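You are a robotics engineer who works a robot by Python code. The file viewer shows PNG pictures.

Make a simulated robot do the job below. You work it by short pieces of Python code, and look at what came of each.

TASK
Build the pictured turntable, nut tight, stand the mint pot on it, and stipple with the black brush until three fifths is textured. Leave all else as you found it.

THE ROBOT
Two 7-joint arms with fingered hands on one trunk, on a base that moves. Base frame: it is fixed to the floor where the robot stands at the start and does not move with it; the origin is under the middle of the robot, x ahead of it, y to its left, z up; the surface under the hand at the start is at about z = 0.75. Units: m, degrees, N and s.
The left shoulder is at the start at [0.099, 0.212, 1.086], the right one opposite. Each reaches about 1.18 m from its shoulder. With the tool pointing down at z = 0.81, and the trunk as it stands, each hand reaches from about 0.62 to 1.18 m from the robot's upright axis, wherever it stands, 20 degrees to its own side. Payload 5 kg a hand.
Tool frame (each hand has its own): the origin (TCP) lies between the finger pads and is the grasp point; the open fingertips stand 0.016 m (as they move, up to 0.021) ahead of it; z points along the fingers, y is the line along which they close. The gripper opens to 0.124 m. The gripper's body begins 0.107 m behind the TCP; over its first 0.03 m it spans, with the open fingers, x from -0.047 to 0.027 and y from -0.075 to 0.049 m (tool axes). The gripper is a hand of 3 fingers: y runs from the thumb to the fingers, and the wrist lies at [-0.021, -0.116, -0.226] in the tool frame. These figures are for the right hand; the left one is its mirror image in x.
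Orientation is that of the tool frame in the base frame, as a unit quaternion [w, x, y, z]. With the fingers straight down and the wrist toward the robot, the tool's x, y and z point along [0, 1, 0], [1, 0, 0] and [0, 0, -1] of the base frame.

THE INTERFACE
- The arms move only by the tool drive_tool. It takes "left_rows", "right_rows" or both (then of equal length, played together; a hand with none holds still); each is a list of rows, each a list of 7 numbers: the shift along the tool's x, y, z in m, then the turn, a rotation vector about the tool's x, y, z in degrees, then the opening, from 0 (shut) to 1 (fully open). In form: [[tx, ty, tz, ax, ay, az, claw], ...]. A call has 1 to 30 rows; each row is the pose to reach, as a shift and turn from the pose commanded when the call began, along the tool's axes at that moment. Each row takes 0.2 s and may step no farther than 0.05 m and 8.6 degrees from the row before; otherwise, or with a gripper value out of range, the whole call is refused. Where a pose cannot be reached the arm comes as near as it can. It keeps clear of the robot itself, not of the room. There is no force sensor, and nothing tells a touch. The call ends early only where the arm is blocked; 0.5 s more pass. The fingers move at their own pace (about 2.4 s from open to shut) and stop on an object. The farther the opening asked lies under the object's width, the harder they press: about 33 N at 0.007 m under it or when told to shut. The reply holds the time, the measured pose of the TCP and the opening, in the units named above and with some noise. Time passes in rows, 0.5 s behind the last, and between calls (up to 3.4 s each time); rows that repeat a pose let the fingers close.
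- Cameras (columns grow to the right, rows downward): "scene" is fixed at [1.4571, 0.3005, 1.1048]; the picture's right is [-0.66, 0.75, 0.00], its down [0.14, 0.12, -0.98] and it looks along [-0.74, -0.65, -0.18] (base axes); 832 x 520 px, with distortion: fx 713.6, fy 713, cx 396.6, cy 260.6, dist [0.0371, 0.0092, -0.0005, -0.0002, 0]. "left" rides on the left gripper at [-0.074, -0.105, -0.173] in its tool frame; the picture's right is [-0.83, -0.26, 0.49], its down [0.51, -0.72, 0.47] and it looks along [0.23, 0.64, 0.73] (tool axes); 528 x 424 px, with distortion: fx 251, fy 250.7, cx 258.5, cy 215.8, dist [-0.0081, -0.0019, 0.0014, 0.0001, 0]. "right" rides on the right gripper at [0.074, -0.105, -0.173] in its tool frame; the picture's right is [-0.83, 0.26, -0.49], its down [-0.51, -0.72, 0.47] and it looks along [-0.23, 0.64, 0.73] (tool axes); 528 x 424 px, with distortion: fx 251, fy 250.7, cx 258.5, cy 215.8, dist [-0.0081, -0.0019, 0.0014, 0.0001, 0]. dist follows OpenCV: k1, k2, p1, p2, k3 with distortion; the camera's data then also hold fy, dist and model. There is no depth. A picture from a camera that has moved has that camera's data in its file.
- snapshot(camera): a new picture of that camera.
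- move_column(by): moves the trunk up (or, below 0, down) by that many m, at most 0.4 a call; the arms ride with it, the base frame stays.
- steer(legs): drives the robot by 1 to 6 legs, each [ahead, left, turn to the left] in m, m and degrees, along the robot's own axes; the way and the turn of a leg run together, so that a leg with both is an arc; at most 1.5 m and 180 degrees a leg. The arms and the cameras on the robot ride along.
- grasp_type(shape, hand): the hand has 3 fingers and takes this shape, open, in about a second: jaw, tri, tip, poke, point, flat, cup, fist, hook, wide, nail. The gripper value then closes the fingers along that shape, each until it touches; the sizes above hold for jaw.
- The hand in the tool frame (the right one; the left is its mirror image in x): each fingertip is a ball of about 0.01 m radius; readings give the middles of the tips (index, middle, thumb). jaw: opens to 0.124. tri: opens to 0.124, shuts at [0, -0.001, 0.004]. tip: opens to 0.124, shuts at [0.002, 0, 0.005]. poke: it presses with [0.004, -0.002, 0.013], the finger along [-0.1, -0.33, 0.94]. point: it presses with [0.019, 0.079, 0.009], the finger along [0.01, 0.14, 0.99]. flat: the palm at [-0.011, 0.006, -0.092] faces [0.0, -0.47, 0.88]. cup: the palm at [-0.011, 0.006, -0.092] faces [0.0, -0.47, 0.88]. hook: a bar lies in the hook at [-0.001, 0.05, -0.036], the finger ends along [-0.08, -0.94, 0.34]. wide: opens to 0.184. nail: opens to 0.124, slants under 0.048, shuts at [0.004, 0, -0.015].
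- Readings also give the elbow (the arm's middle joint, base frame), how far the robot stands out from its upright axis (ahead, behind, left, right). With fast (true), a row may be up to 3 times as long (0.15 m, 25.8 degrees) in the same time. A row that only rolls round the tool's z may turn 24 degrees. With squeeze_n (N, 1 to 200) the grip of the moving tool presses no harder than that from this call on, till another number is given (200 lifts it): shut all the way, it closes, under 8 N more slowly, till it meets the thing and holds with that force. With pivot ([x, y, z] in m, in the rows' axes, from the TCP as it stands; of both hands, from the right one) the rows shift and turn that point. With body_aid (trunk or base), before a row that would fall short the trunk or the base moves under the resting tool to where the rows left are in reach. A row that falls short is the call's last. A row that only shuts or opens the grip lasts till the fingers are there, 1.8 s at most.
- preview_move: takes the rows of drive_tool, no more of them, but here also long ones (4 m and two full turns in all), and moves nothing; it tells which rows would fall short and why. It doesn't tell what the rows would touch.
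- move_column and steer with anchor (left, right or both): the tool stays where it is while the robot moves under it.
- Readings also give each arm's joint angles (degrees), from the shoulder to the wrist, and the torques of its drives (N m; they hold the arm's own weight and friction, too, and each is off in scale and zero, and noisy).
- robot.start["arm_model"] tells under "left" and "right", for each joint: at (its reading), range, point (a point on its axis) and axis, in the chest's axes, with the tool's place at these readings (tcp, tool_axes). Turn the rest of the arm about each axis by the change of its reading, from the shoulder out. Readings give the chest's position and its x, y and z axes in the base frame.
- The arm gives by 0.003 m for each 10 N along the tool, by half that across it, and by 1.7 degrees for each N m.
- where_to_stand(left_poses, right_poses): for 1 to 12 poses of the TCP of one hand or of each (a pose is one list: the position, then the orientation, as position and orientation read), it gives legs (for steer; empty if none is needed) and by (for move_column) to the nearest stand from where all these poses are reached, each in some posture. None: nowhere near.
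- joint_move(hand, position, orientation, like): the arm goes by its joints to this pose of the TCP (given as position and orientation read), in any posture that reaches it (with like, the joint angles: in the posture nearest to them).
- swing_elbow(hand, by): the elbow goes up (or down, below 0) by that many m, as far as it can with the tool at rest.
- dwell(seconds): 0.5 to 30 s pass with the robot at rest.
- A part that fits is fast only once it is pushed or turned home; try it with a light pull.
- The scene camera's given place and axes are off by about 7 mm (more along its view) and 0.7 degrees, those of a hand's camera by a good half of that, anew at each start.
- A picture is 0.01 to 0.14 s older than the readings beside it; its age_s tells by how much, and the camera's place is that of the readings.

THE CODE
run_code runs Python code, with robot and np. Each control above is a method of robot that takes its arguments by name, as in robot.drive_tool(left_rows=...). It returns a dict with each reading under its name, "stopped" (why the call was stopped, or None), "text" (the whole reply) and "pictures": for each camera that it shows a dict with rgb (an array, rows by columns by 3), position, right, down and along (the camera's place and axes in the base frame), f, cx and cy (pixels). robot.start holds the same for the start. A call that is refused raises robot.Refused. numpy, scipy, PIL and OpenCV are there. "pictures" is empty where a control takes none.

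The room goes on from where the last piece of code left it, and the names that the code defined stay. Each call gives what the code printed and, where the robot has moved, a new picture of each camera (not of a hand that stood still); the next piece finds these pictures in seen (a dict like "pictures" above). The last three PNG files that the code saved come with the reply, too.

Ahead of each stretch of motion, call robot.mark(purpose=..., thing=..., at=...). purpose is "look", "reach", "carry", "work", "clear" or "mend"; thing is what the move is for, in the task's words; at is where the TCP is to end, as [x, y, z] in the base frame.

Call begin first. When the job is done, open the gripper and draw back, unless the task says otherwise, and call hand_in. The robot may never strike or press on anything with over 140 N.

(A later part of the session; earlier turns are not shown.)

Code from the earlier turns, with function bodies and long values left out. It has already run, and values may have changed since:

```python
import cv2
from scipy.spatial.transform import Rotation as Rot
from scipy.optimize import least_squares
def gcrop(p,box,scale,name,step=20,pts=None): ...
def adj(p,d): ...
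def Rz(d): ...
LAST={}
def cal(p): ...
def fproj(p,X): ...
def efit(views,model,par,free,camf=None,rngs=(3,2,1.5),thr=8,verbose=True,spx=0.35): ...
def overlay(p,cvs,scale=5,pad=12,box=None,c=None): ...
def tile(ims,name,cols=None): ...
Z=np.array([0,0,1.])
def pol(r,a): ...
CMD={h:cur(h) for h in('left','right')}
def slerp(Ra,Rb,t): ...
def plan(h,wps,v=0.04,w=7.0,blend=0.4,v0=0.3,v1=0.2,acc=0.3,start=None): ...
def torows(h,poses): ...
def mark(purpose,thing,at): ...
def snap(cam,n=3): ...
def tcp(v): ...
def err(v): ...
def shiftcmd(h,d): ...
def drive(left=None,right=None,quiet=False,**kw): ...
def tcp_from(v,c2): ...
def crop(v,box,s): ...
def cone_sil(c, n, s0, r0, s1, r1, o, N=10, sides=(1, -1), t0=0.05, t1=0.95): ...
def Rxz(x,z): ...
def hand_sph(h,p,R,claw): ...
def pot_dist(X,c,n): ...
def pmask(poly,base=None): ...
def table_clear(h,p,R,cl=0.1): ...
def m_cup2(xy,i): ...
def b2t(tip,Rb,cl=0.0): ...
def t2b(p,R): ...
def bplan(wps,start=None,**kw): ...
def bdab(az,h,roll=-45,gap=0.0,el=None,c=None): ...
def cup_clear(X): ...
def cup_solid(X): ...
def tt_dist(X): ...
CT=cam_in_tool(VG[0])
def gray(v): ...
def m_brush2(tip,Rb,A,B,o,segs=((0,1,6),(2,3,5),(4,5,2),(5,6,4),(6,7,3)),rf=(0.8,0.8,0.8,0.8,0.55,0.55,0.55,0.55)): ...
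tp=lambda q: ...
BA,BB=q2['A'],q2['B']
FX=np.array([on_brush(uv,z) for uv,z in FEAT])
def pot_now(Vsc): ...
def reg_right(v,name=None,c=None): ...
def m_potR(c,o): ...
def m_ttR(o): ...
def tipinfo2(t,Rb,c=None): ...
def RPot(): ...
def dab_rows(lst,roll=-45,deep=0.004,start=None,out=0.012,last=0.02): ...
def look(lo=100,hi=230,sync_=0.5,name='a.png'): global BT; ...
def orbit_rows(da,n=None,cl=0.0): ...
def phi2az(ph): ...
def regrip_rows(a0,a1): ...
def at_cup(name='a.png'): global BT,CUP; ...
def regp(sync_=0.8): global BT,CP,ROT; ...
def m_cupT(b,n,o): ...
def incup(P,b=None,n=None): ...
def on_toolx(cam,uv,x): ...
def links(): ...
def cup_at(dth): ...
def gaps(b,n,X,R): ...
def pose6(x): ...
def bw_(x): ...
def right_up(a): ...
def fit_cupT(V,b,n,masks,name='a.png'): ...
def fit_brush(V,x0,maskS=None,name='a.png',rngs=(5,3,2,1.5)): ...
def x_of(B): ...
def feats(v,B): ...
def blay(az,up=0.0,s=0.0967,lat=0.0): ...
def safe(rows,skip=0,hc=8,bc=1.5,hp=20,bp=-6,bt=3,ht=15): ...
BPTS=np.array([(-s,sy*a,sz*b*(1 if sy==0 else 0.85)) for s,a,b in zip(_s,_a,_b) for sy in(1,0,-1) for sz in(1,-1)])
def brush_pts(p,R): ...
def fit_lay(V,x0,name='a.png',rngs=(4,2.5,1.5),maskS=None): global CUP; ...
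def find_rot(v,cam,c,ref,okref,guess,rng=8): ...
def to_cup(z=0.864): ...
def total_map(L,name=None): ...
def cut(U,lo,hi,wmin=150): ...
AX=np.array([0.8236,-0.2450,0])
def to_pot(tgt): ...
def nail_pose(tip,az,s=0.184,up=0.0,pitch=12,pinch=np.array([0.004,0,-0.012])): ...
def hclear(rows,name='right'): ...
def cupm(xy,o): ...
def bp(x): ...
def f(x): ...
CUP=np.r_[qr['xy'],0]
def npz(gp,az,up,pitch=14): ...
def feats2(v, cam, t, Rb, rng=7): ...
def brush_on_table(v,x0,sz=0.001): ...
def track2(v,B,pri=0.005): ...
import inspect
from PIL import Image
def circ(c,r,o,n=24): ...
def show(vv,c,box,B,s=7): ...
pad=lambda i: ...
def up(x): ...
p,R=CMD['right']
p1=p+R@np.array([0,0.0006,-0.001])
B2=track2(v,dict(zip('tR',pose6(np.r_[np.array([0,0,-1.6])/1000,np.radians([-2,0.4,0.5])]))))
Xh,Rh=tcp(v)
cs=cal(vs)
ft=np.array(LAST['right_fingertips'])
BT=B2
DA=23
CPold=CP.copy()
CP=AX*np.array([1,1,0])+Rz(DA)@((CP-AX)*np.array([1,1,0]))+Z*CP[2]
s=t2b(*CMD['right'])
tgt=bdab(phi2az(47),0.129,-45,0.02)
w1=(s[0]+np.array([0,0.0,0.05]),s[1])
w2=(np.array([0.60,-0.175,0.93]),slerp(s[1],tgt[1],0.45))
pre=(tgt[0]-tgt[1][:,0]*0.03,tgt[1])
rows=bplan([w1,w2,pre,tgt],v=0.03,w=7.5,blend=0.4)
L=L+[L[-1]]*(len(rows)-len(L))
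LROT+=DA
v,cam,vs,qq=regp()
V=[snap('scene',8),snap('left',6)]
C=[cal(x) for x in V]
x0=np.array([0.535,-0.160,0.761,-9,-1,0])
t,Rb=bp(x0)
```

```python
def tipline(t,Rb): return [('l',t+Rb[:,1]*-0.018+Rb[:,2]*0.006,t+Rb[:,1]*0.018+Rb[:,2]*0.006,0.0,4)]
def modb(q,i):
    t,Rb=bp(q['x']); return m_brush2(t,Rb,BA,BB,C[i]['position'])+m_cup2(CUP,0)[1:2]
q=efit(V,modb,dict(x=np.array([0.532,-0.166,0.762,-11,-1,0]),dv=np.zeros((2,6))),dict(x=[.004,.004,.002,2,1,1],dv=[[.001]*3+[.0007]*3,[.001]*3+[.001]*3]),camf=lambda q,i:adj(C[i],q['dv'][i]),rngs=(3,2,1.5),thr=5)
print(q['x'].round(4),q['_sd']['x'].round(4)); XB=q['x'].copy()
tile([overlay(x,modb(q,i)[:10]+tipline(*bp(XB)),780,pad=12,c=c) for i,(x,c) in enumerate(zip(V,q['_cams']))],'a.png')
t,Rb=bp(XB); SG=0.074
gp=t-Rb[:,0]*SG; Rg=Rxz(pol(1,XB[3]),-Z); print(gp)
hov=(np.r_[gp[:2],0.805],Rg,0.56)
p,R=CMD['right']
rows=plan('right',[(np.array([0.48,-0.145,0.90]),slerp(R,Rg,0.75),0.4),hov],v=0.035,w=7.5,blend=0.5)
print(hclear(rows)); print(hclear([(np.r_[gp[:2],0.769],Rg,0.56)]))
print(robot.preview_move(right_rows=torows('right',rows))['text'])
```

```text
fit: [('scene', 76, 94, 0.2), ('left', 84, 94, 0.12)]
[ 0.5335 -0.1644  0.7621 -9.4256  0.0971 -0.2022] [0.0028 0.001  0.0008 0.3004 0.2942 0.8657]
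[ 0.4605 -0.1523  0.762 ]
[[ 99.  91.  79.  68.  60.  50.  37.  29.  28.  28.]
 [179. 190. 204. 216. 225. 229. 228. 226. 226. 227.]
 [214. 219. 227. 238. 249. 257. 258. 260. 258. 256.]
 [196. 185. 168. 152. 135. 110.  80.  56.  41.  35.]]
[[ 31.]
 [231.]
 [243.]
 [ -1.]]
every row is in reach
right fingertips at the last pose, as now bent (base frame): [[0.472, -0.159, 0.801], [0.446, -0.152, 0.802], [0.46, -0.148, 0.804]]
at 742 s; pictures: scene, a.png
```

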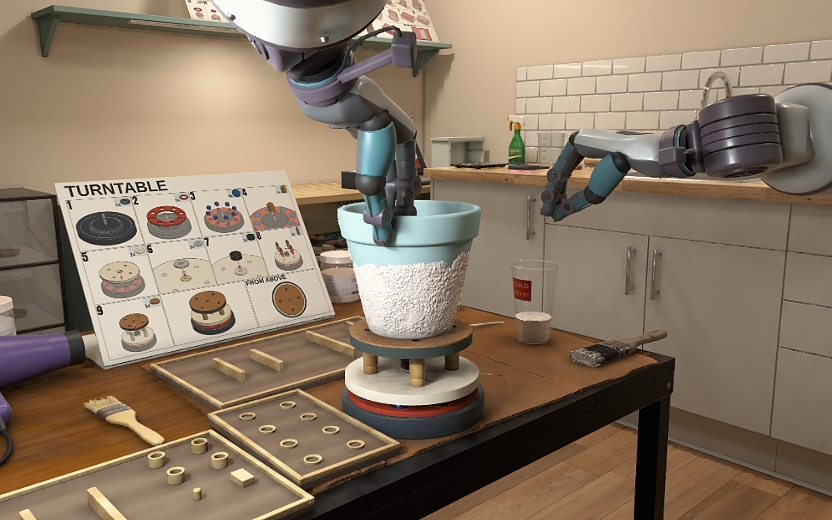

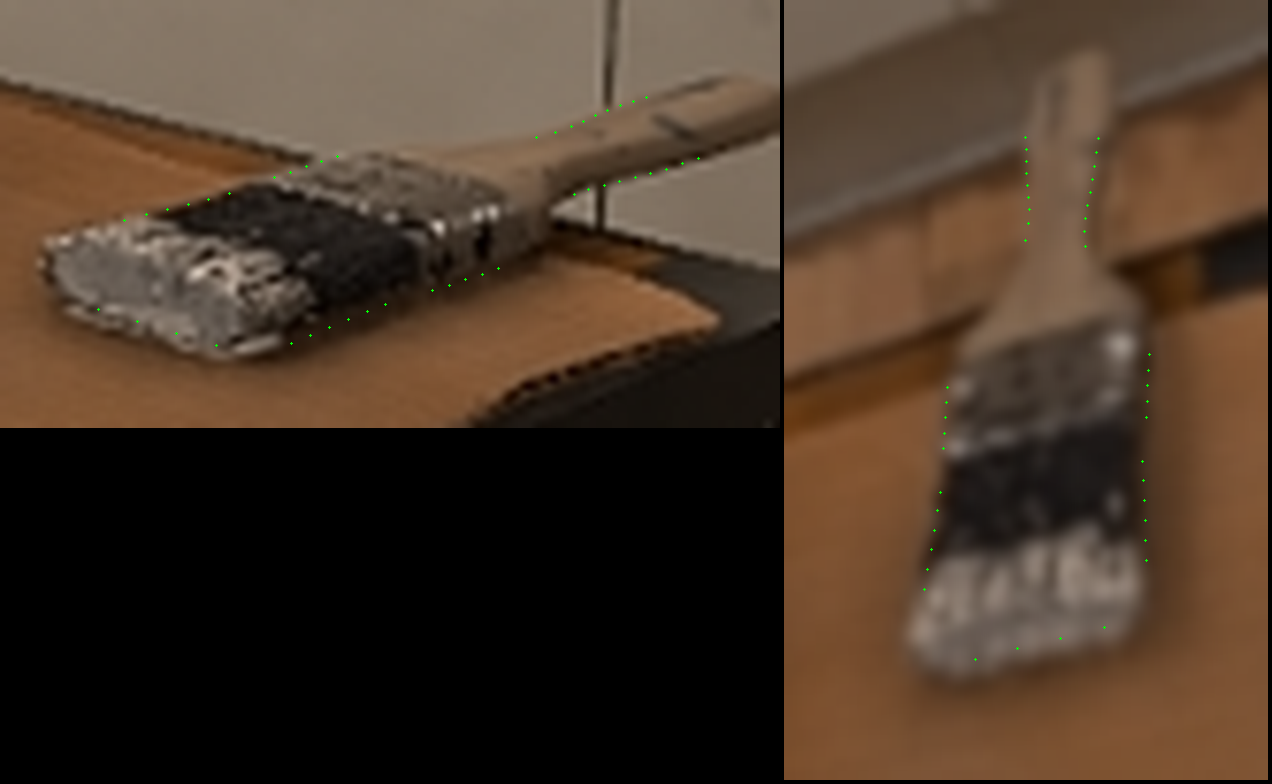

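```python
mark('mend','black brush',np.r_[gp[:2],0.769])
assert hclear(rows).min()>20
drive(right=rows,squeeze_n=20)
V=[snap('right',6),snap('scene',6)]; C=[cal(x) for x in V]; err(V[0])
print(np.array(LAST['right_fingertips'])*1000,LAST['right_width'])
xb=brush_on_table(V[0],XB)
t,Rb=bp(xb)
tile([overlay(x,m_brush2(t,Rb,BA,BB,c['position'])+tipline(t,Rb),780,pad=25,c=c) for x,c in zip(V,C)],'a.png')
```

```text
t=744.3 right at [ 0.459  -0.1523  0.8068] err mm [-1.5  0.   1.8] deg [-0.2 -0.2  0. ] w 0.0455 q [ 69.  49. -77. 111.  24. -70.  75.] el [0.11 0.23 1.1 ]
right tcp [ 0.4591 -0.1518  0.8069] - cmd mm [-1.5  0.5  1.9] deg [-0.31 -0.27  0.  ]
[[ 12.1  34.    5.1]
 [-12.7  33.4   4.9]
 [ -0.1 -35.6   4.2]] 0.0455
[  0.5334  -0.1687   0.7666 -12.8535   2.9757  -2.0135] res 0.17 n 9
at 745 s; pictures: scene, right, a.png
```

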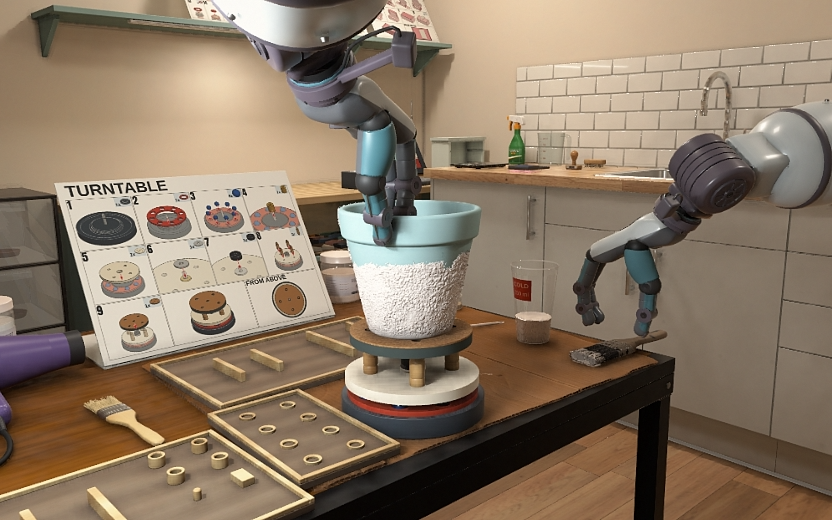

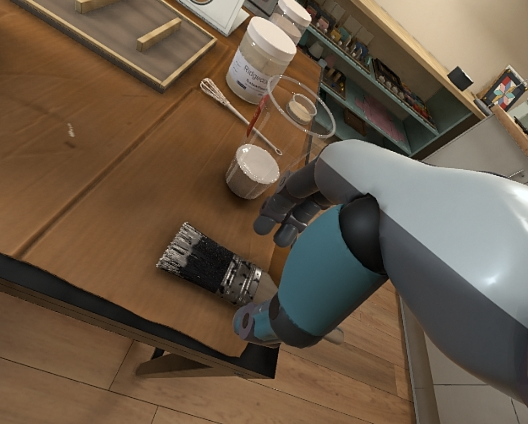

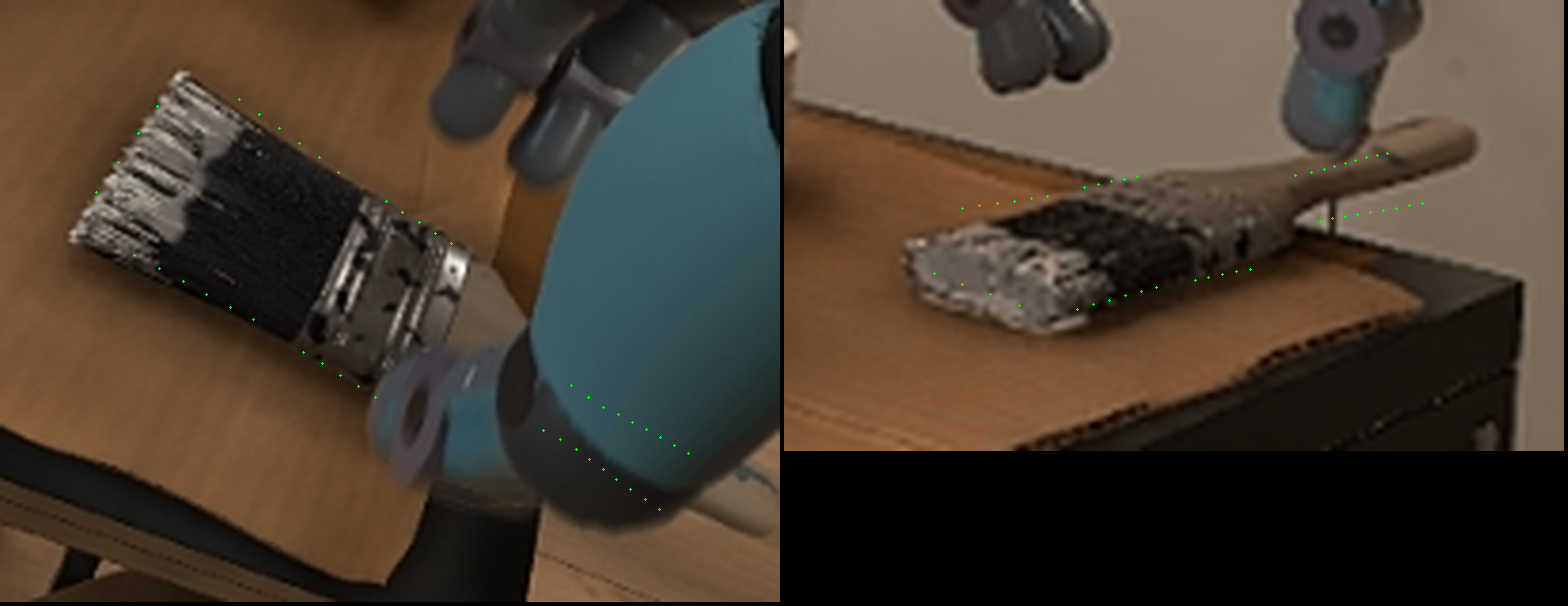

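```python
V=[snap('right',6),snap('scene',6),snap('left',5)]; C=[cal(x) for x in V]; err(V[0])
print(np.array(LAST['right_fingertips'])*1000,LAST['right_width'])
V[0]['mask']=pmask([[(228,345),(232,312),(250,297),(274,294),(278,262),(250,235),(250,200),(330,130),(528,160),(528,424),(350,330),(320,350),(270,355)]])
def ferr(t,Rb): return [('l',t+Rb@np.array([-s_,-0.015,-0.0076]),t+Rb@np.array([-s_,0.015,-0.0076]),0.0,6) for s_ in(0.0588,)]
def modb(q,i):
    t,Rb=bp(q['x']); o=C[i]['position']; cv=m_brush2(t,Rb,BA,BB,o)+ferr(t,Rb)+m_cup2(q['xy'],0)[1:2]
    return cv+(cone_sil(np.r_[q['xy'],0.7545],Z,0,0.0255,0.036,0.029,o,5) if i<2 else [])
q=efit(V,modb,dict(x=XB,xy=CUP[:2],dv=np.zeros((3,6))),dict(x=[.003,.002,.001,1,.5,1],xy=.001,dv=[[.001]*3+[.001]*3,[.0005]*3+[.0005]*3,[.001]*3+[.001]*3]),camf=lambda q,i:adj(C[i],q['dv'][i]),rngs=(3,2,1.5),thr=5)
print(q['x'].round(4),q['_sd']['x'].round(4),q['xy']); XB=q['x'].copy(); t,Rb=bp(XB)
M,Wt=feats2(V[0],q['_cams'][0],t,Rb,4); print((M-fproj(q['_cams'][0],t+FX@Rb.T)).round(1)[:7].tolist(),Wt.round(1)[:7])
X,R=tcp_from(V[0],q['_cams'][0]); print('hand',X,'true-cmd',((X-CMD['right'][0])*1000).round(1))
tile([overlay(x,modb(q,i)[:11],520,pad=12,c=c) for i,(x,c) in enumerate(zip(V,q['_cams']))],'a.png')
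```

```text
right tcp [ 0.4589 -0.1517  0.8069] - cmd mm [-1.6  0.6  1.9] deg [-0.33 -0.26 -0.01]
[[ 12.1  34.    5.1]
 [-12.7  33.4   4.9]
 [ -0.1 -35.6   4.2]] 0.0455
fit: [('right', 68, 126, 0.2), ('scene', 112, 126, 0.25), ('left', 97, 106, 0.42)]
[ 0.5344 -0.1663  0.7617 -9.7198  0.1732  0.0005] [0.0007 0.0006 0.0005 0.2612 0.236  0.6901] [ 0.4782 -0.2844]
[[-0.7, 0.3], [-0.9, 0.9], [-1.9, 0.6], [-0.6, 1.1], [-0.1, 0.4], [3.0, -4.0], [-2.2, -2.5]] [0.8 1.3 0.6 1.1 1.  0.4 0.8]
hand [ 0.4607 -0.1521  0.8066] true-cmd [0.2 0.2 1.6]
at 745 s; pictures: a.png
```

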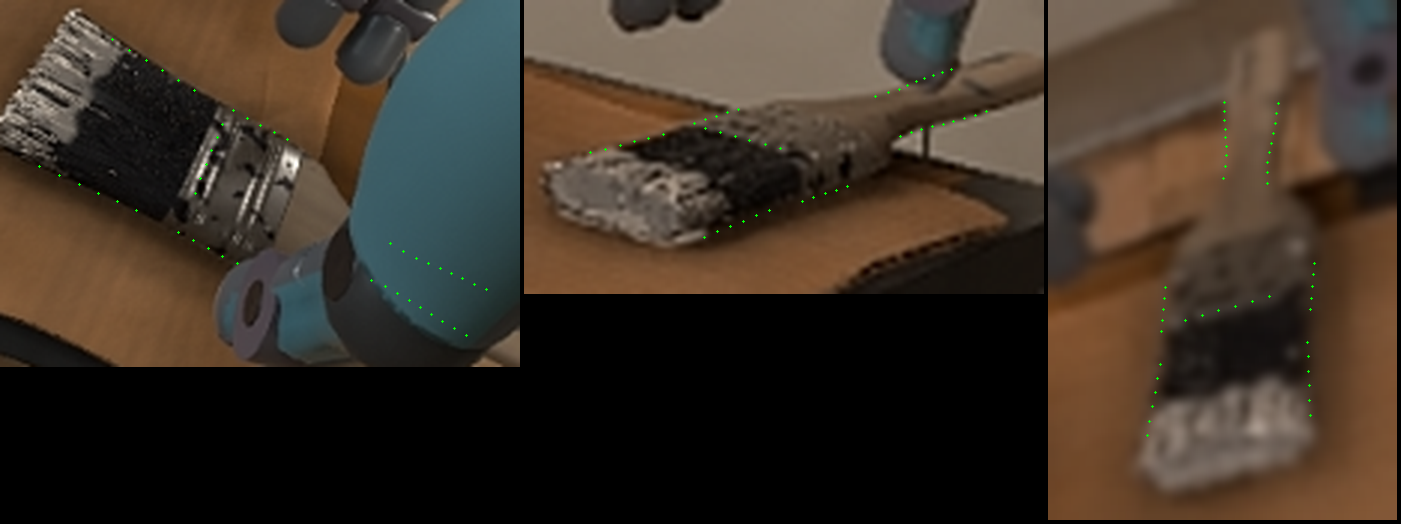

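```python
shiftcmd('right',X-CMD['right'][0]); CUP=np.r_[q['xy'],0]
SG=0.0745; gp=t-Rb[:,0]*SG; Rg=Rxz(pol(1,XB[3]),-Z)
dR=R@CMD['right'][1].T; Rg=slerp(np.eye(3),dR,0.7).T@Rg
PG=np.r_[gp[:2],0.7686]; print(PG)
rows=plan('right',[(PG,Rg,0.48)],v=0.016); print(hclear(rows))
assert hclear(rows)[:3].min()>20
rows+=[(PG,Rg,0.41),(PG,Rg,0.0)]
drive(right=rows,squeeze_n=14)
V=[snap('right',6),snap('scene',8),snap('left',5)]; C=[cal(x) for x in V]; err(V[0])
print(np.array(LAST['right_fingertips'])*1000,LAST['right_width'])
tile([crop(V[0],(130,170,330,350),4),crop(V[1],(550,290,680,380),6)],'a.png')
```

```text
[ 0.461  -0.1537  0.7686]
[[ 28.  29.  31.  32.  32.]
 [227. 227. 227. 228. 228.]
 [254. 250. 244. 241. 240.]
 [ 31.  22.   9.   1.  -2.]]
t=747.0 right at [ 0.4591 -0.1529  0.7697] err mm [-1.9  0.8  1.1] deg [-0.5 -0.2  0.3] w 0.0439 q [ 66.  48. -77. 108.  21. -67.  76.] el [0.12 0.23 1.09]
right tcp [ 0.4597 -0.1521  0.7701] - cmd mm [-1.3  1.6  1.5] deg [-0.42 -0.22  0.21]
[[ 12.4  31.4   4.6]
 [-12.2  31.8   4.5]
 [  0.8 -29.    3.6]] 0.0439
at 747 s; pictures: scene, right, a.png
```

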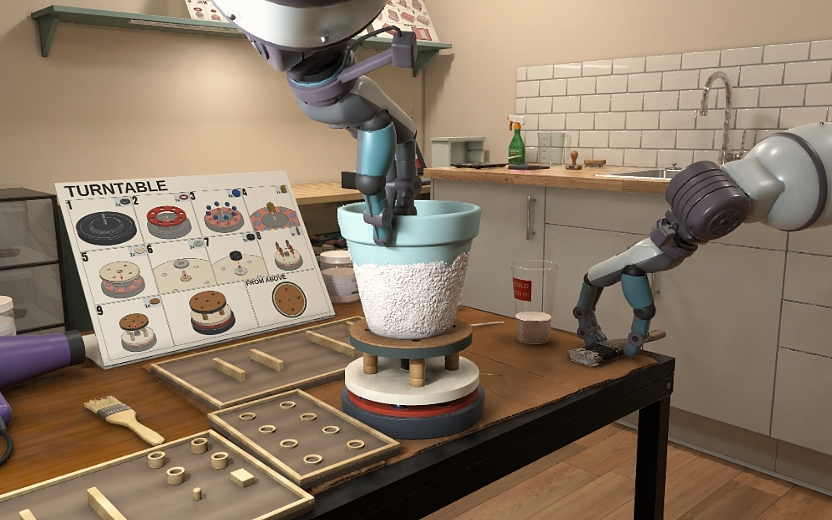

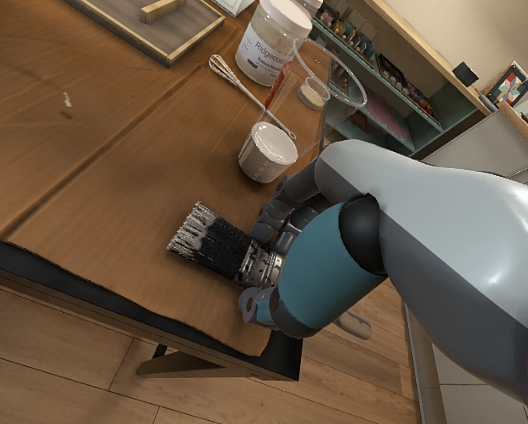

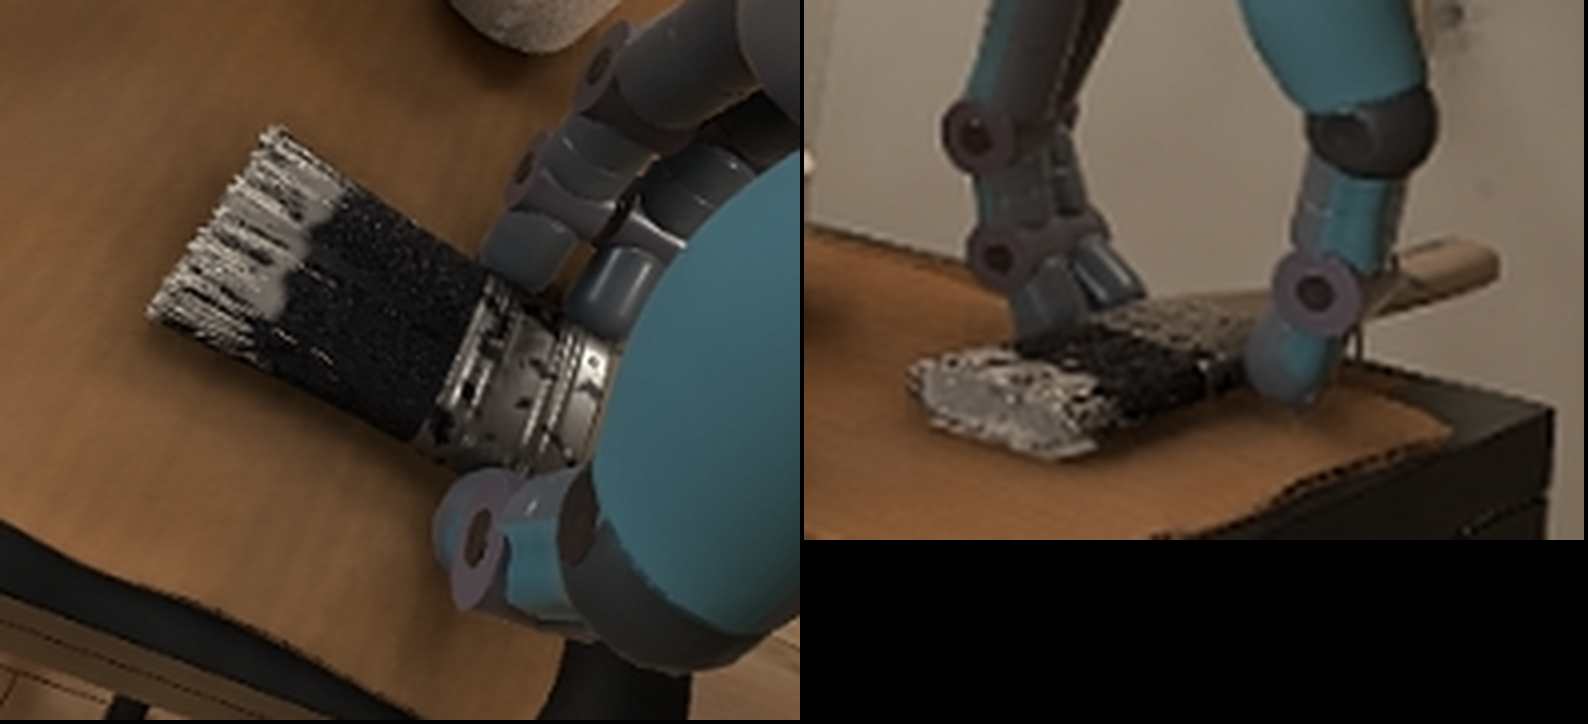

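```python
MK=pmask([[(236,325),(237,296),(248,286),(276,284),(281,258),(250,238),(248,200),(330,130),(528,160),(528,424),(380,345),(300,345)]])
V[0]['mask']=MK
V[1]['mask']=None
def ferr(t,Rb): return [('l',t+Rb@np.array([-0.0572,-0.014,-0.0074]),t+Rb@np.array([-0.0572,0.014,-0.0074]),0.0,6)]
q=efit(V,modb,dict(x=XB,xy=CUP[:2],dv=np.zeros((3,6))),dict(x=[.002,.002,.001,1,.5,1],xy=.0005,dv=[[.001]*3+[.001]*3,[.0005]*3+[.0005]*3,[.001]*3+[.001]*3]),camf=lambda q,i:adj(C[i],q['dv'][i]),rngs=(3,2,1.5),thr=5)
print(q['x'].round(4),q['_sd']['x'].round(4),q['xy']); t,Rb=bp(q['x'])
X,R=tcp_from(V[0],q['_cams'][0]); print('hand',X,'true-cmd',((X-CMD['right'][0])*1000).round(1))
BF0=dict(t=R.T@(t-X),R=R.T@Rb); print(BF0['t']*1000,np.degrees(Rot.from_matrix(BF0['R']).as_rotvec()), 'ferrule centre in tool',(BF0['t']-BF0['R'][:,0]*SG)*1000)
# reference marks for this grip: points on the top face of head and ferrule
GF=gray(V[0]); FF=np.array([[-s_,u,-0.0076] for s_,u in[(.004,-.016),(.004,0),(.004,.016),(.022,-.012),(.022,.004),(.022,.016),(.058,-.014),(.058,0),(.058,.013),(.066,.004),(.073,-.005),(.073,.010),(.082,.006)]])
UF=fproj(CT,BF0['t']+FF@BF0['R'].T); pvF=BF0['t']-BF0['R'][:,0]*SG
def poseF(x): Rr=Rot.from_rotvec(x[3:]).as_matrix(); return dict(t=pvF+x[:3]+Rr@(BF0['t']-pvF),R=Rr@BF0['R'])
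XF=np.zeros(6)
def track(v,guess=None,verbose=True):
    global XF
    g=gray(v); B=poseF(XF); U=fproj(CT,B['t']+FF@B['R'].T); M=[]; Wt=[]
    for uv,u in zip(UF,U):
        T=cv2.getRectSubPix(GF,(13,13),(float(uv[0]),float(uv[1]))); S_=cv2.getRectSubPix(g,(25,25),(float(u[0]),float(u[1])))
        r=cv2.matchTemplate(S_,T,cv2.TM_CCOEFF_NORMED); j,i=np.unravel_index(r.argmax(),r.shape); d=np.array([i-6.,j-6.])
        if 0<i<12 and 0<j<12:
            d[0]+=0.5*(r[j,i-1]-r[j,i+1])/(r[j,i-1]-2*r[j,i]+r[j,i+1]); d[1]+=0.5*(r[j-1,i]-r[j+1,i])/(r[j-1,i]-2*r[j,i]+r[j+1,i])
        M.append(u+d); Wt.append(max(0,r.max()-0.4)/0.4)
    M=np.array(M); Wt=np.array(Wt)
    def f(x):
        B=poseF(x); e=(fproj(CT,B['t']+FF@B['R'].T)-M)*Wt[:,None]/0.4; return np.r_[e.ravel(),x[:3]/np.array([.002,.0005,.002]),x[3:]/np.array([.05,.08,.02])]
    s=least_squares(f,XF,x_scale=[.001]*3+[.01]*3,loss='soft_l1'); XF=s.x; B=poseF(XF)
    if verbose: print('brush in hand: shift mm',(XF[:3]*1000).round(1),'turn deg',np.degrees(XF[3:]).round(1),'tip',(B['t']*1000).round(1),'res px',round(float(np.median(np.abs(s.fun[:-6])))*0.4,2),'n',int((Wt>0.3).sum()),'w',LAST['right_width'])
    return B
BT=track(snap('right',4)); VF=V[0]
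def clears(rows):
    o=[]
    for p,R,cl in rows:
        X,r=hand_sph('right',p,R,0.35 if cl<0.35 else cl); B=brush_pts(p,R)
        o.append([(cup_solid(X)-r).min(),cup_clear(B),(pot_dist(X,CP,Z)-r).min(),pot_dist(B,CP,Z).min(),tt_dist(B).min(),table_clear('right',p,R,0.35),(tt_dist(X)-r).min()])
    return dict(zip(('hand-cup','brush-cup','hand-pot','brush-pot','brush-tt','hand-table','hand-tt'),(np.min(o,0)*1000).round()))
print(BPTS.min(0),BPTS.max(0),len(BPTS))
tile([overlay(x,modb(q,i)[:11],520,pad=12,c=c) for i,(x,c) in enumerate(zip(V,q['_cams']))],'a.png')
gcrop(V[0],(150,180,310,320),5,'b.png',step=0,pts=UF)
```

```text
fit: [('right', 61, 126, 0.32), ('scene', 112, 126, 0.27), ('left', 96, 106, 0.31)]
[  0.5362  -0.1688   0.7625 -10.2465   0.1015  -0.7395] [0.0006 0.0006 0.0005 0.2824 0.2432 0.6623] [ 0.4781 -0.2842]
hand [ 0.4611 -0.1529  0.7703] true-cmd [0.1 0.8 1.7]
[76.6803  3.2844  7.8853] [-0.5457  0.0303  0.763 ] ferrule centre in tool [2.1869 2.2925 7.9294]
brush in hand: shift mm [0. 0. 0.] turn deg [-0. -0.  0.] tip [76.7  3.3  7.9] res px 0.02 n 13 w 0.0439
[-0.205  -0.0235 -0.009 ] [-0.      0.0235  0.009 ] 252
at 747 s; pictures: a.png, b.png
```

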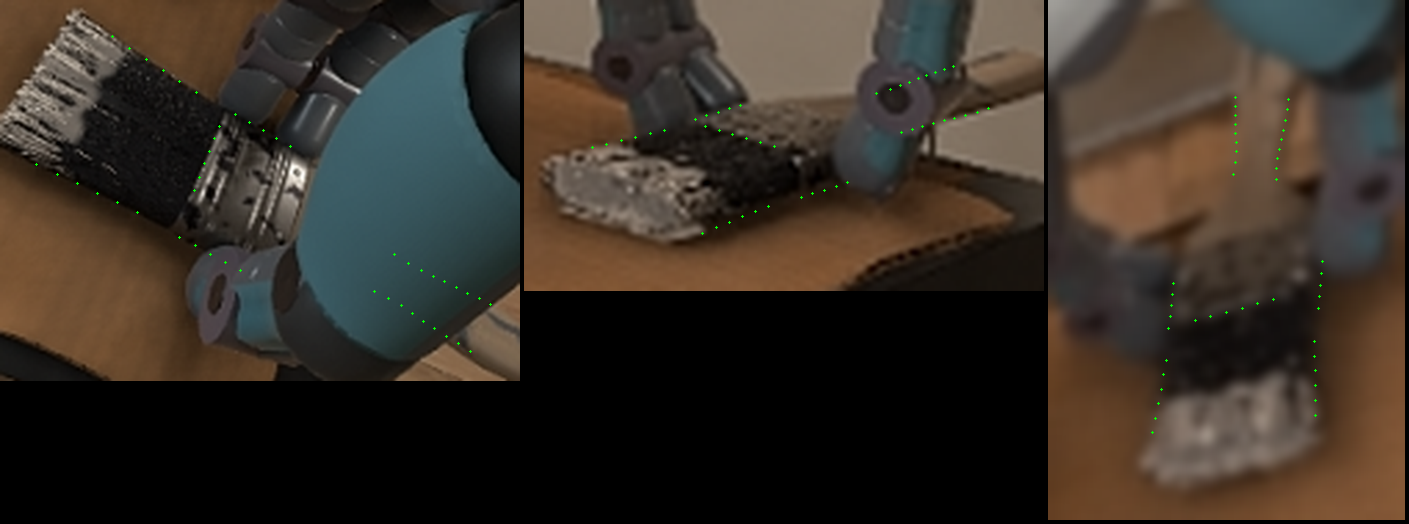

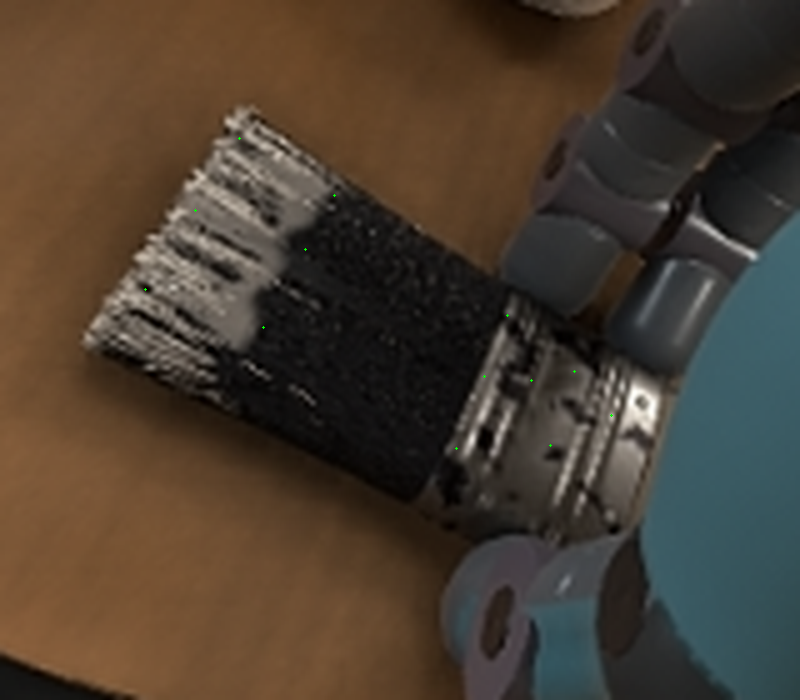

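```python
shiftcmd('right',0.6*(X-CMD['right'][0]))
p,R=CMD['right']
rows=[(p+np.array([dx,0,dz]),R,0.0) for dx,dz in((0,0.002),(0.001,0.006),(0.004,0.012),(0.008,0.018))]
safe(rows,skip=1,ht=-2)
mark('carry','black brush',b2t(*bdab(173,0.128,-45,0.02))[0])
drive(right=rows,squeeze_n=14)
v=snap('right',5); vs=snap('scene',5); BT=track(v); print(np.array(LAST['right_fingertips'])*1000)
tile([crop(v,(130,170,330,350),4),crop(vs,(550,280,680,380),6)],'a.png')
```

```text
4 {'hand-cup': 32.0, 'brush-cup': 75.0, 'hand-pot': 220.0, 'brush-pot': 257.0, 'brush-tt': 201.0, 'hand-table': 3.0, 'hand-tt': 241.0}
t=748.3 right at [ 0.4672 -0.152   0.7865] err mm [-1.8  1.2 -1.1] deg [-0.2 -0.1  0.2] w 0.0416 q [ 68.  48. -77. 109.  22. -69.  76.] el [0.12 0.23 1.09]
brush in hand: shift mm [-0.2 -0.6  1.1] turn deg [-0.7  0.7  0.1] tip [76.5  2.8  8. ] res px 0.11 n 13 w 0.0416
[[ 12.4  31.4   4.6]
 [-13.2  31.1   4.2]
 [ -1.1 -30.2   3.1]]
at 748 s; pictures: scene, right, a.png
```

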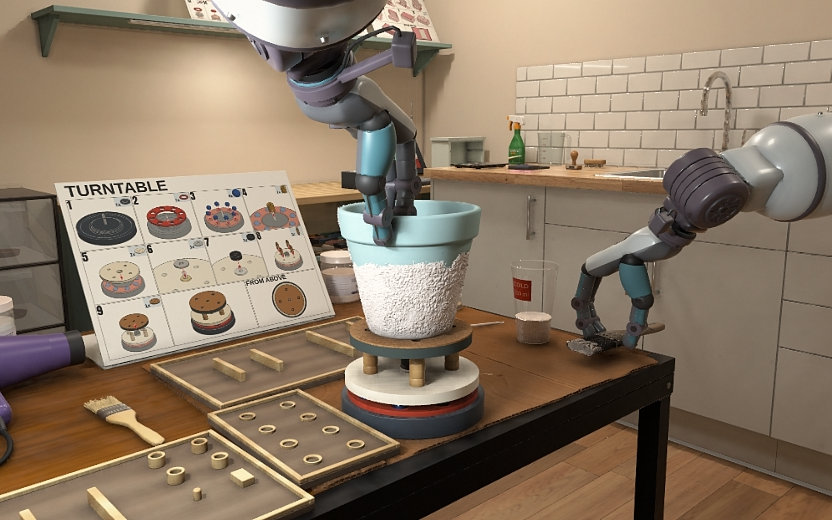

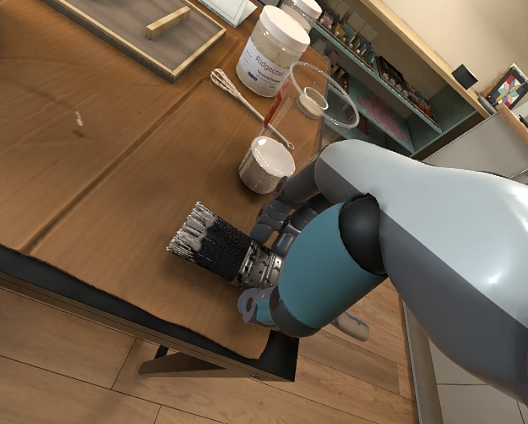

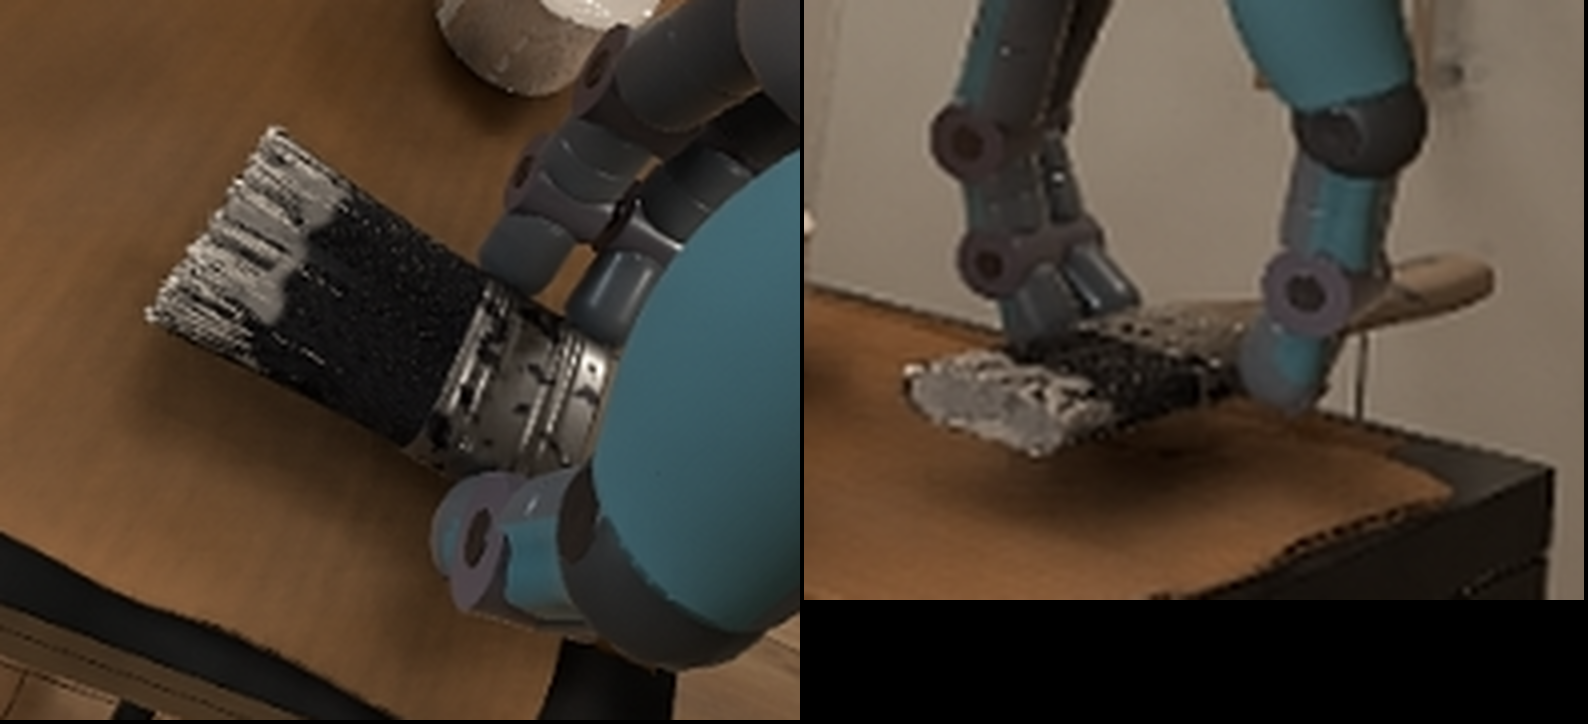

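```python
ROT=124.2
s=t2b(*CMD['right'])
tgt=bdab(phi2az(47),0.128,-45,0.02)
w1=(s[0]+np.array([0.03,0.0,0.045]),s[1])
w2=(np.array([0.64,-0.19,0.92]),slerp(s[1],tgt[1],0.5))
pre=(tgt[0]-tgt[1][:,0]*0.025,tgt[1])
rows=bplan([w1,w2,pre,tgt],v=0.028,w=7.5,blend=0.45)
safe(rows,ht=12)
lst=[(phi2az(47),0.128),(phi2az(57),0.085),(phi2az(32),0.085),(phi2az(41),0.048)]
rd=dab_rows(lst,deep=0.003,start=tgt,last=0); print(clears(rd))
print(robot.preview_move(right_rows=torows('right',(rows[::2]+rd)[::2]))['text'][:100])
drive(right=rows,squeeze_n=14)
v,cam,vs,qq=regp(); print(np.array(LAST['right_fingertips'])*1000)
Image.fromarray(v['rgb']).resize((1056,848),Image.BICUBIC).save('a.png')
```

```text
14 {'hand-cup': 30.0, 'brush-cup': 68.0, 'hand-pot': 74.0, 'brush-pot': 19.0, 'brush-tt': 110.0, 'hand-table': 20.0, 'hand-tt': 134.0}
{'hand-cup': np.float64(149.0), 'brush-cup': np.float64(48.0), 'hand-pot': np.float64(46.0), 'brush-pot': np.float64(-4.0), 'brush-tt': np.float64(25.0), 'hand-table': np.float64(106.0), 'hand-tt': np.float64(44.0)}
every row is in reach
right fingertips at the last pose, as now bent (base frame): [[0.69, -0.219, 0
t=751.5 right at [ 0.6548 -0.2013  0.9878] err mm [-2.8  0.2 -1.6] deg [-0.1  0.1  0.1] w 0.0409 q [ 72.  29. -83. 118. -25. -92.  89.] el [0.24 0.13 1.06]
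fit: [('scene', 173, 192, 0.4)]
rim centre [ 0.8324 -0.2424  1.0065] tilt deg [ 0.11 -0.02] axis [ 0.8252 -0.2453] foot-seat mm [7.  2.9 4.2]
brush in hand: shift mm [-0.5 -0.1  2.4] turn deg [-0.6 -1.1  0.8] tip [76.1  4.2 11.7] res px 0.2 n 12 w 0.0409
fit: [('right', 65, 254, 0.3)]
tip az [160.5 168.9 177. ] h [106.9 121.7 136.5] gap [27.6 21.1 22.3] axis az/el 347.5 3.1
true-cmd [ 1.5  4.  -3.2]
rot 124.2 (0.0238, 125.2)
[[ 12.1  30.4   6. ]
 [-13.2  31.1   4.2]
 [ -1.1 -30.2   3.1]]
at 752 s; pictures: scene, right, a.png
```

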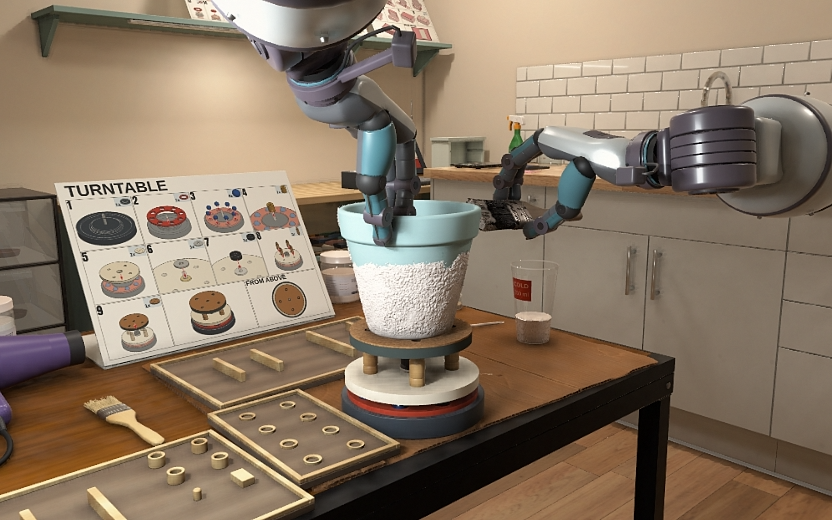

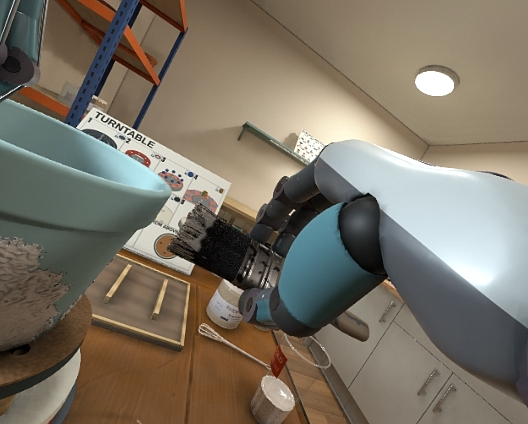

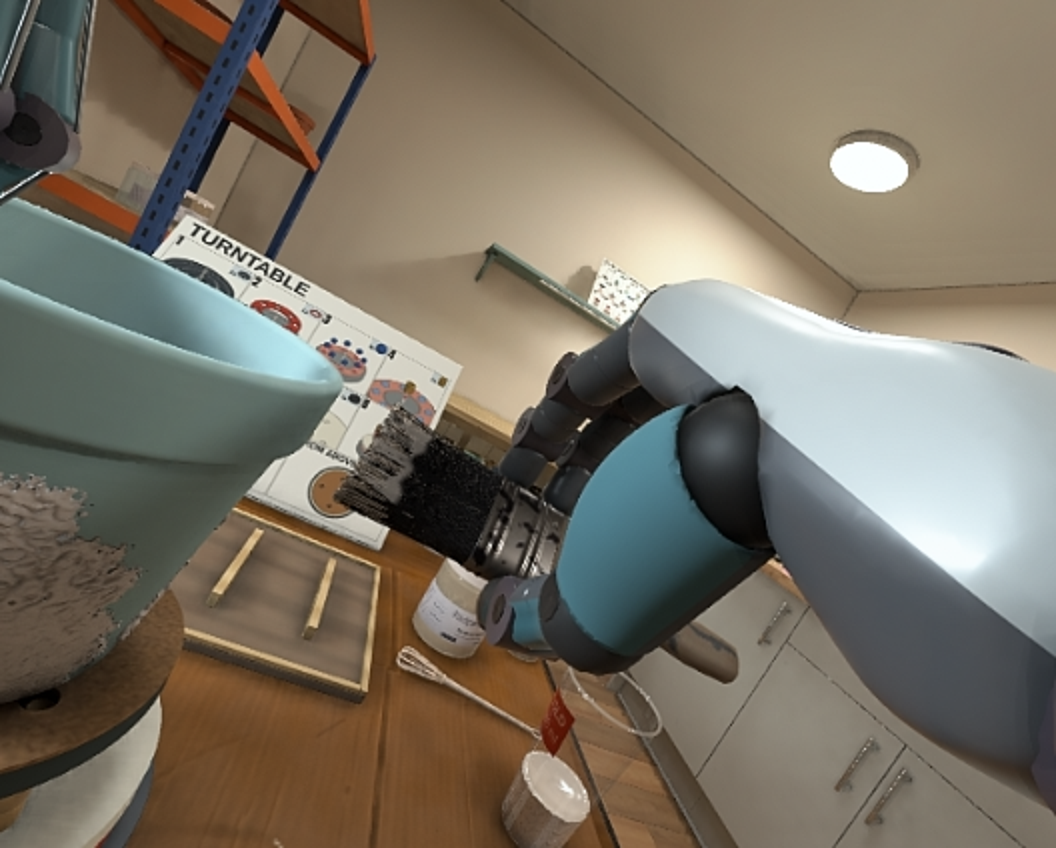

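```python
src=inspect.getsource(track).replace("x[:3]/np.array([.002,.0005,.002])","(x[:3]-np.array([0,ymid()-0.0013,0]))/np.array([.002,.0003,.002])")
def ymid(): f=np.array(LAST['right_fingertips']); return 0.5*(0.5*(f[0,1]+f[1,1])+f[2,1])
exec(src)
BT=track(v); ROT=124.7
tipinfo2(*t2b(*CMD['right']))
rows=dab_rows([(phi2az(47),0.128),(phi2az(57),0.085)],deep=0.003,last=0)
safe(rows)
mark('work','mint pot',rows[-1][0])
drive(right=rows,squeeze_n=14)
v,cam,vs,qq=regp(); print(np.array(LAST['right_fingertips'])*1000)
Image.fromarray(v['rgb']).resize((1056,848),Image.BICUBIC).save('a.png')
```

```text
brush in hand: shift mm [-0.  -0.9  1.5] turn deg [0.4 0.6 0. ] tip [76.7  2.4  8.6] res px 0.09 n 10 w 0.0409
tip az [158.9 167.4 175.8] h [108.9 123.4 137.9] gap [27.5 20.7 21.3] axis az/el 349.1 3.9
12 {'hand-cup': 150.0, 'brush-cup': 48.0, 'hand-pot': 46.0, 'brush-pot': -4.0, 'brush-tt': 62.0, 'hand-table': 143.0, 'hand-tt': 68.0}
t=754.4 right at [ 0.6732 -0.2361  0.936 ] err mm [-1.8 -2.1  2.2] deg [-0.2 -0.1 -0.2] w 0.0409 q [ 70.  32. -84. 110. -29. -72. 103.] el [0.22 0.16 1.05]
fit: [('scene', 176, 192, 0.35)]
rim centre [ 0.833  -0.2418  1.0066] tilt deg [ 0.02 -0.01] axis [ 0.8252 -0.2453] foot-seat mm [7.7 3.5 4.3]
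brush in hand: shift mm [-0.7 -1.   1.5] turn deg [ 1.8 -2.3  0.1] tip [75.9  2.3 12.4] res px 0.16 n 10 w 0.0409
fit: [('right', 65, 254, 0.42)]
tip az [172.3 182.6 192.1] h [66.1 80.2 94.4] gap [17.7 17.2 19.3] axis az/el 357.5 10.9
true-cmd [-3.5 -1.1  0.5]
rot 124.7 (0.0228, 124.7)
[[ 12.1  30.4   6. ]
 [-13.2  31.1   4.2]
 [ -1.1 -30.2   3.1]]
at 754 s; pictures: scene, right, a.png
```

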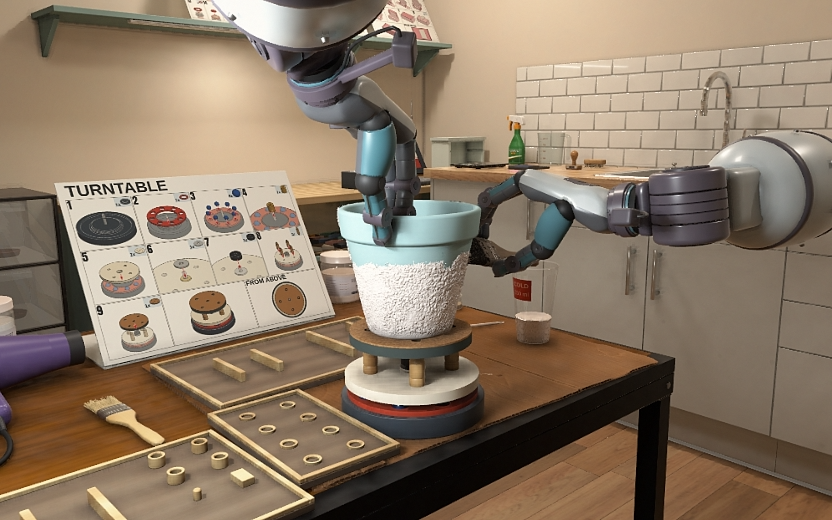

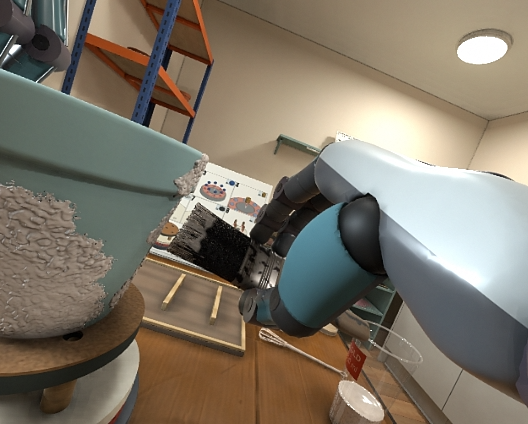

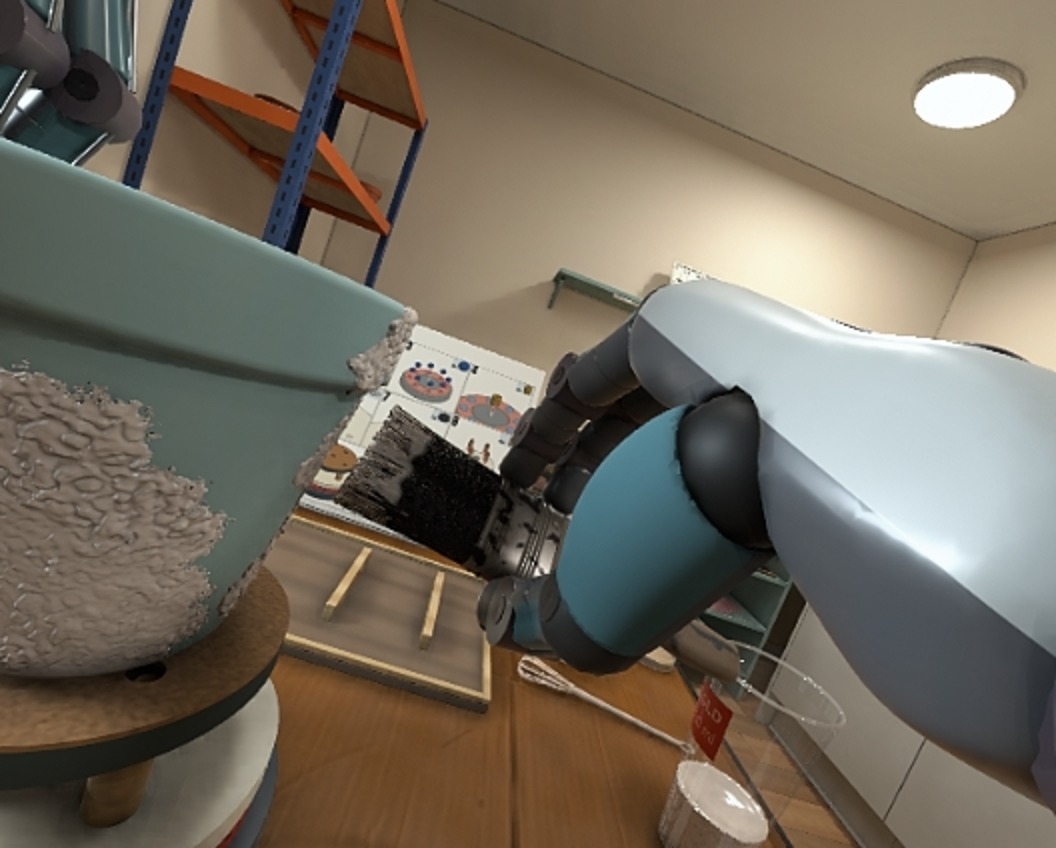

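```python
rows=dab_rows([(phi2az(31),0.085),(phi2az(41),0.049)],deep=0.0025,last=0.022)
safe(rows)
mark('work','mint pot',rows[-1][0])
drive(right=rows,squeeze_n=14)
v,cam,vs,qq=regp(); print(np.array(LAST['right_fingertips'])*1000)
Image.fromarray(v['rgb']).resize((1056,848),Image.BICUBIC).save('a.png')
```

```text
15 {'hand-cup': 150.0, 'brush-cup': 56.0, 'hand-pot': 48.0, 'brush-pot': -1.0, 'brush-tt': 25.0, 'hand-table': 104.0, 'hand-tt': 43.0}
t=757.9 right at [ 0.6828 -0.1913  0.8957] err mm [-0.  -1.4  0.3] deg [-0.1  0.1 -0.2] w 0.0001 q [ 57.  24. -78. 108. -42. -87. 101.] el [0.29 0.2  0.97]
fit: [('scene', 179, 192, 0.41)]
rim centre [ 0.8332 -0.242   1.0067] tilt deg [-0.01 -0.02] axis [ 0.8255 -0.2456] foot-seat mm [7.7 3.6 4.4]
brush in hand: shift mm [ 0.3 -1.7  0. ] turn deg [-1.6 -2.   5.5] tip [76.5  8.8 10.4] res px 0.02 n 4 w 0.0001
fit: [('right', 66, 254, 0.32)]
tip az [158.  167.4 175.6] h [35.3 50.  64.8] gap [23.9 25.7 29.7] axis az/el 339.9 17.0
true-cmd [-3.9 -1.6 -0.1]
rot 124.7 (0.0199, 124.7)
[[ 12.4   4.7   4.8]
 [-12.2   5.1   4.6]
 [ -0.5  -5.6   3.4]]
at 758 s; pictures: scene, right, a.png
```

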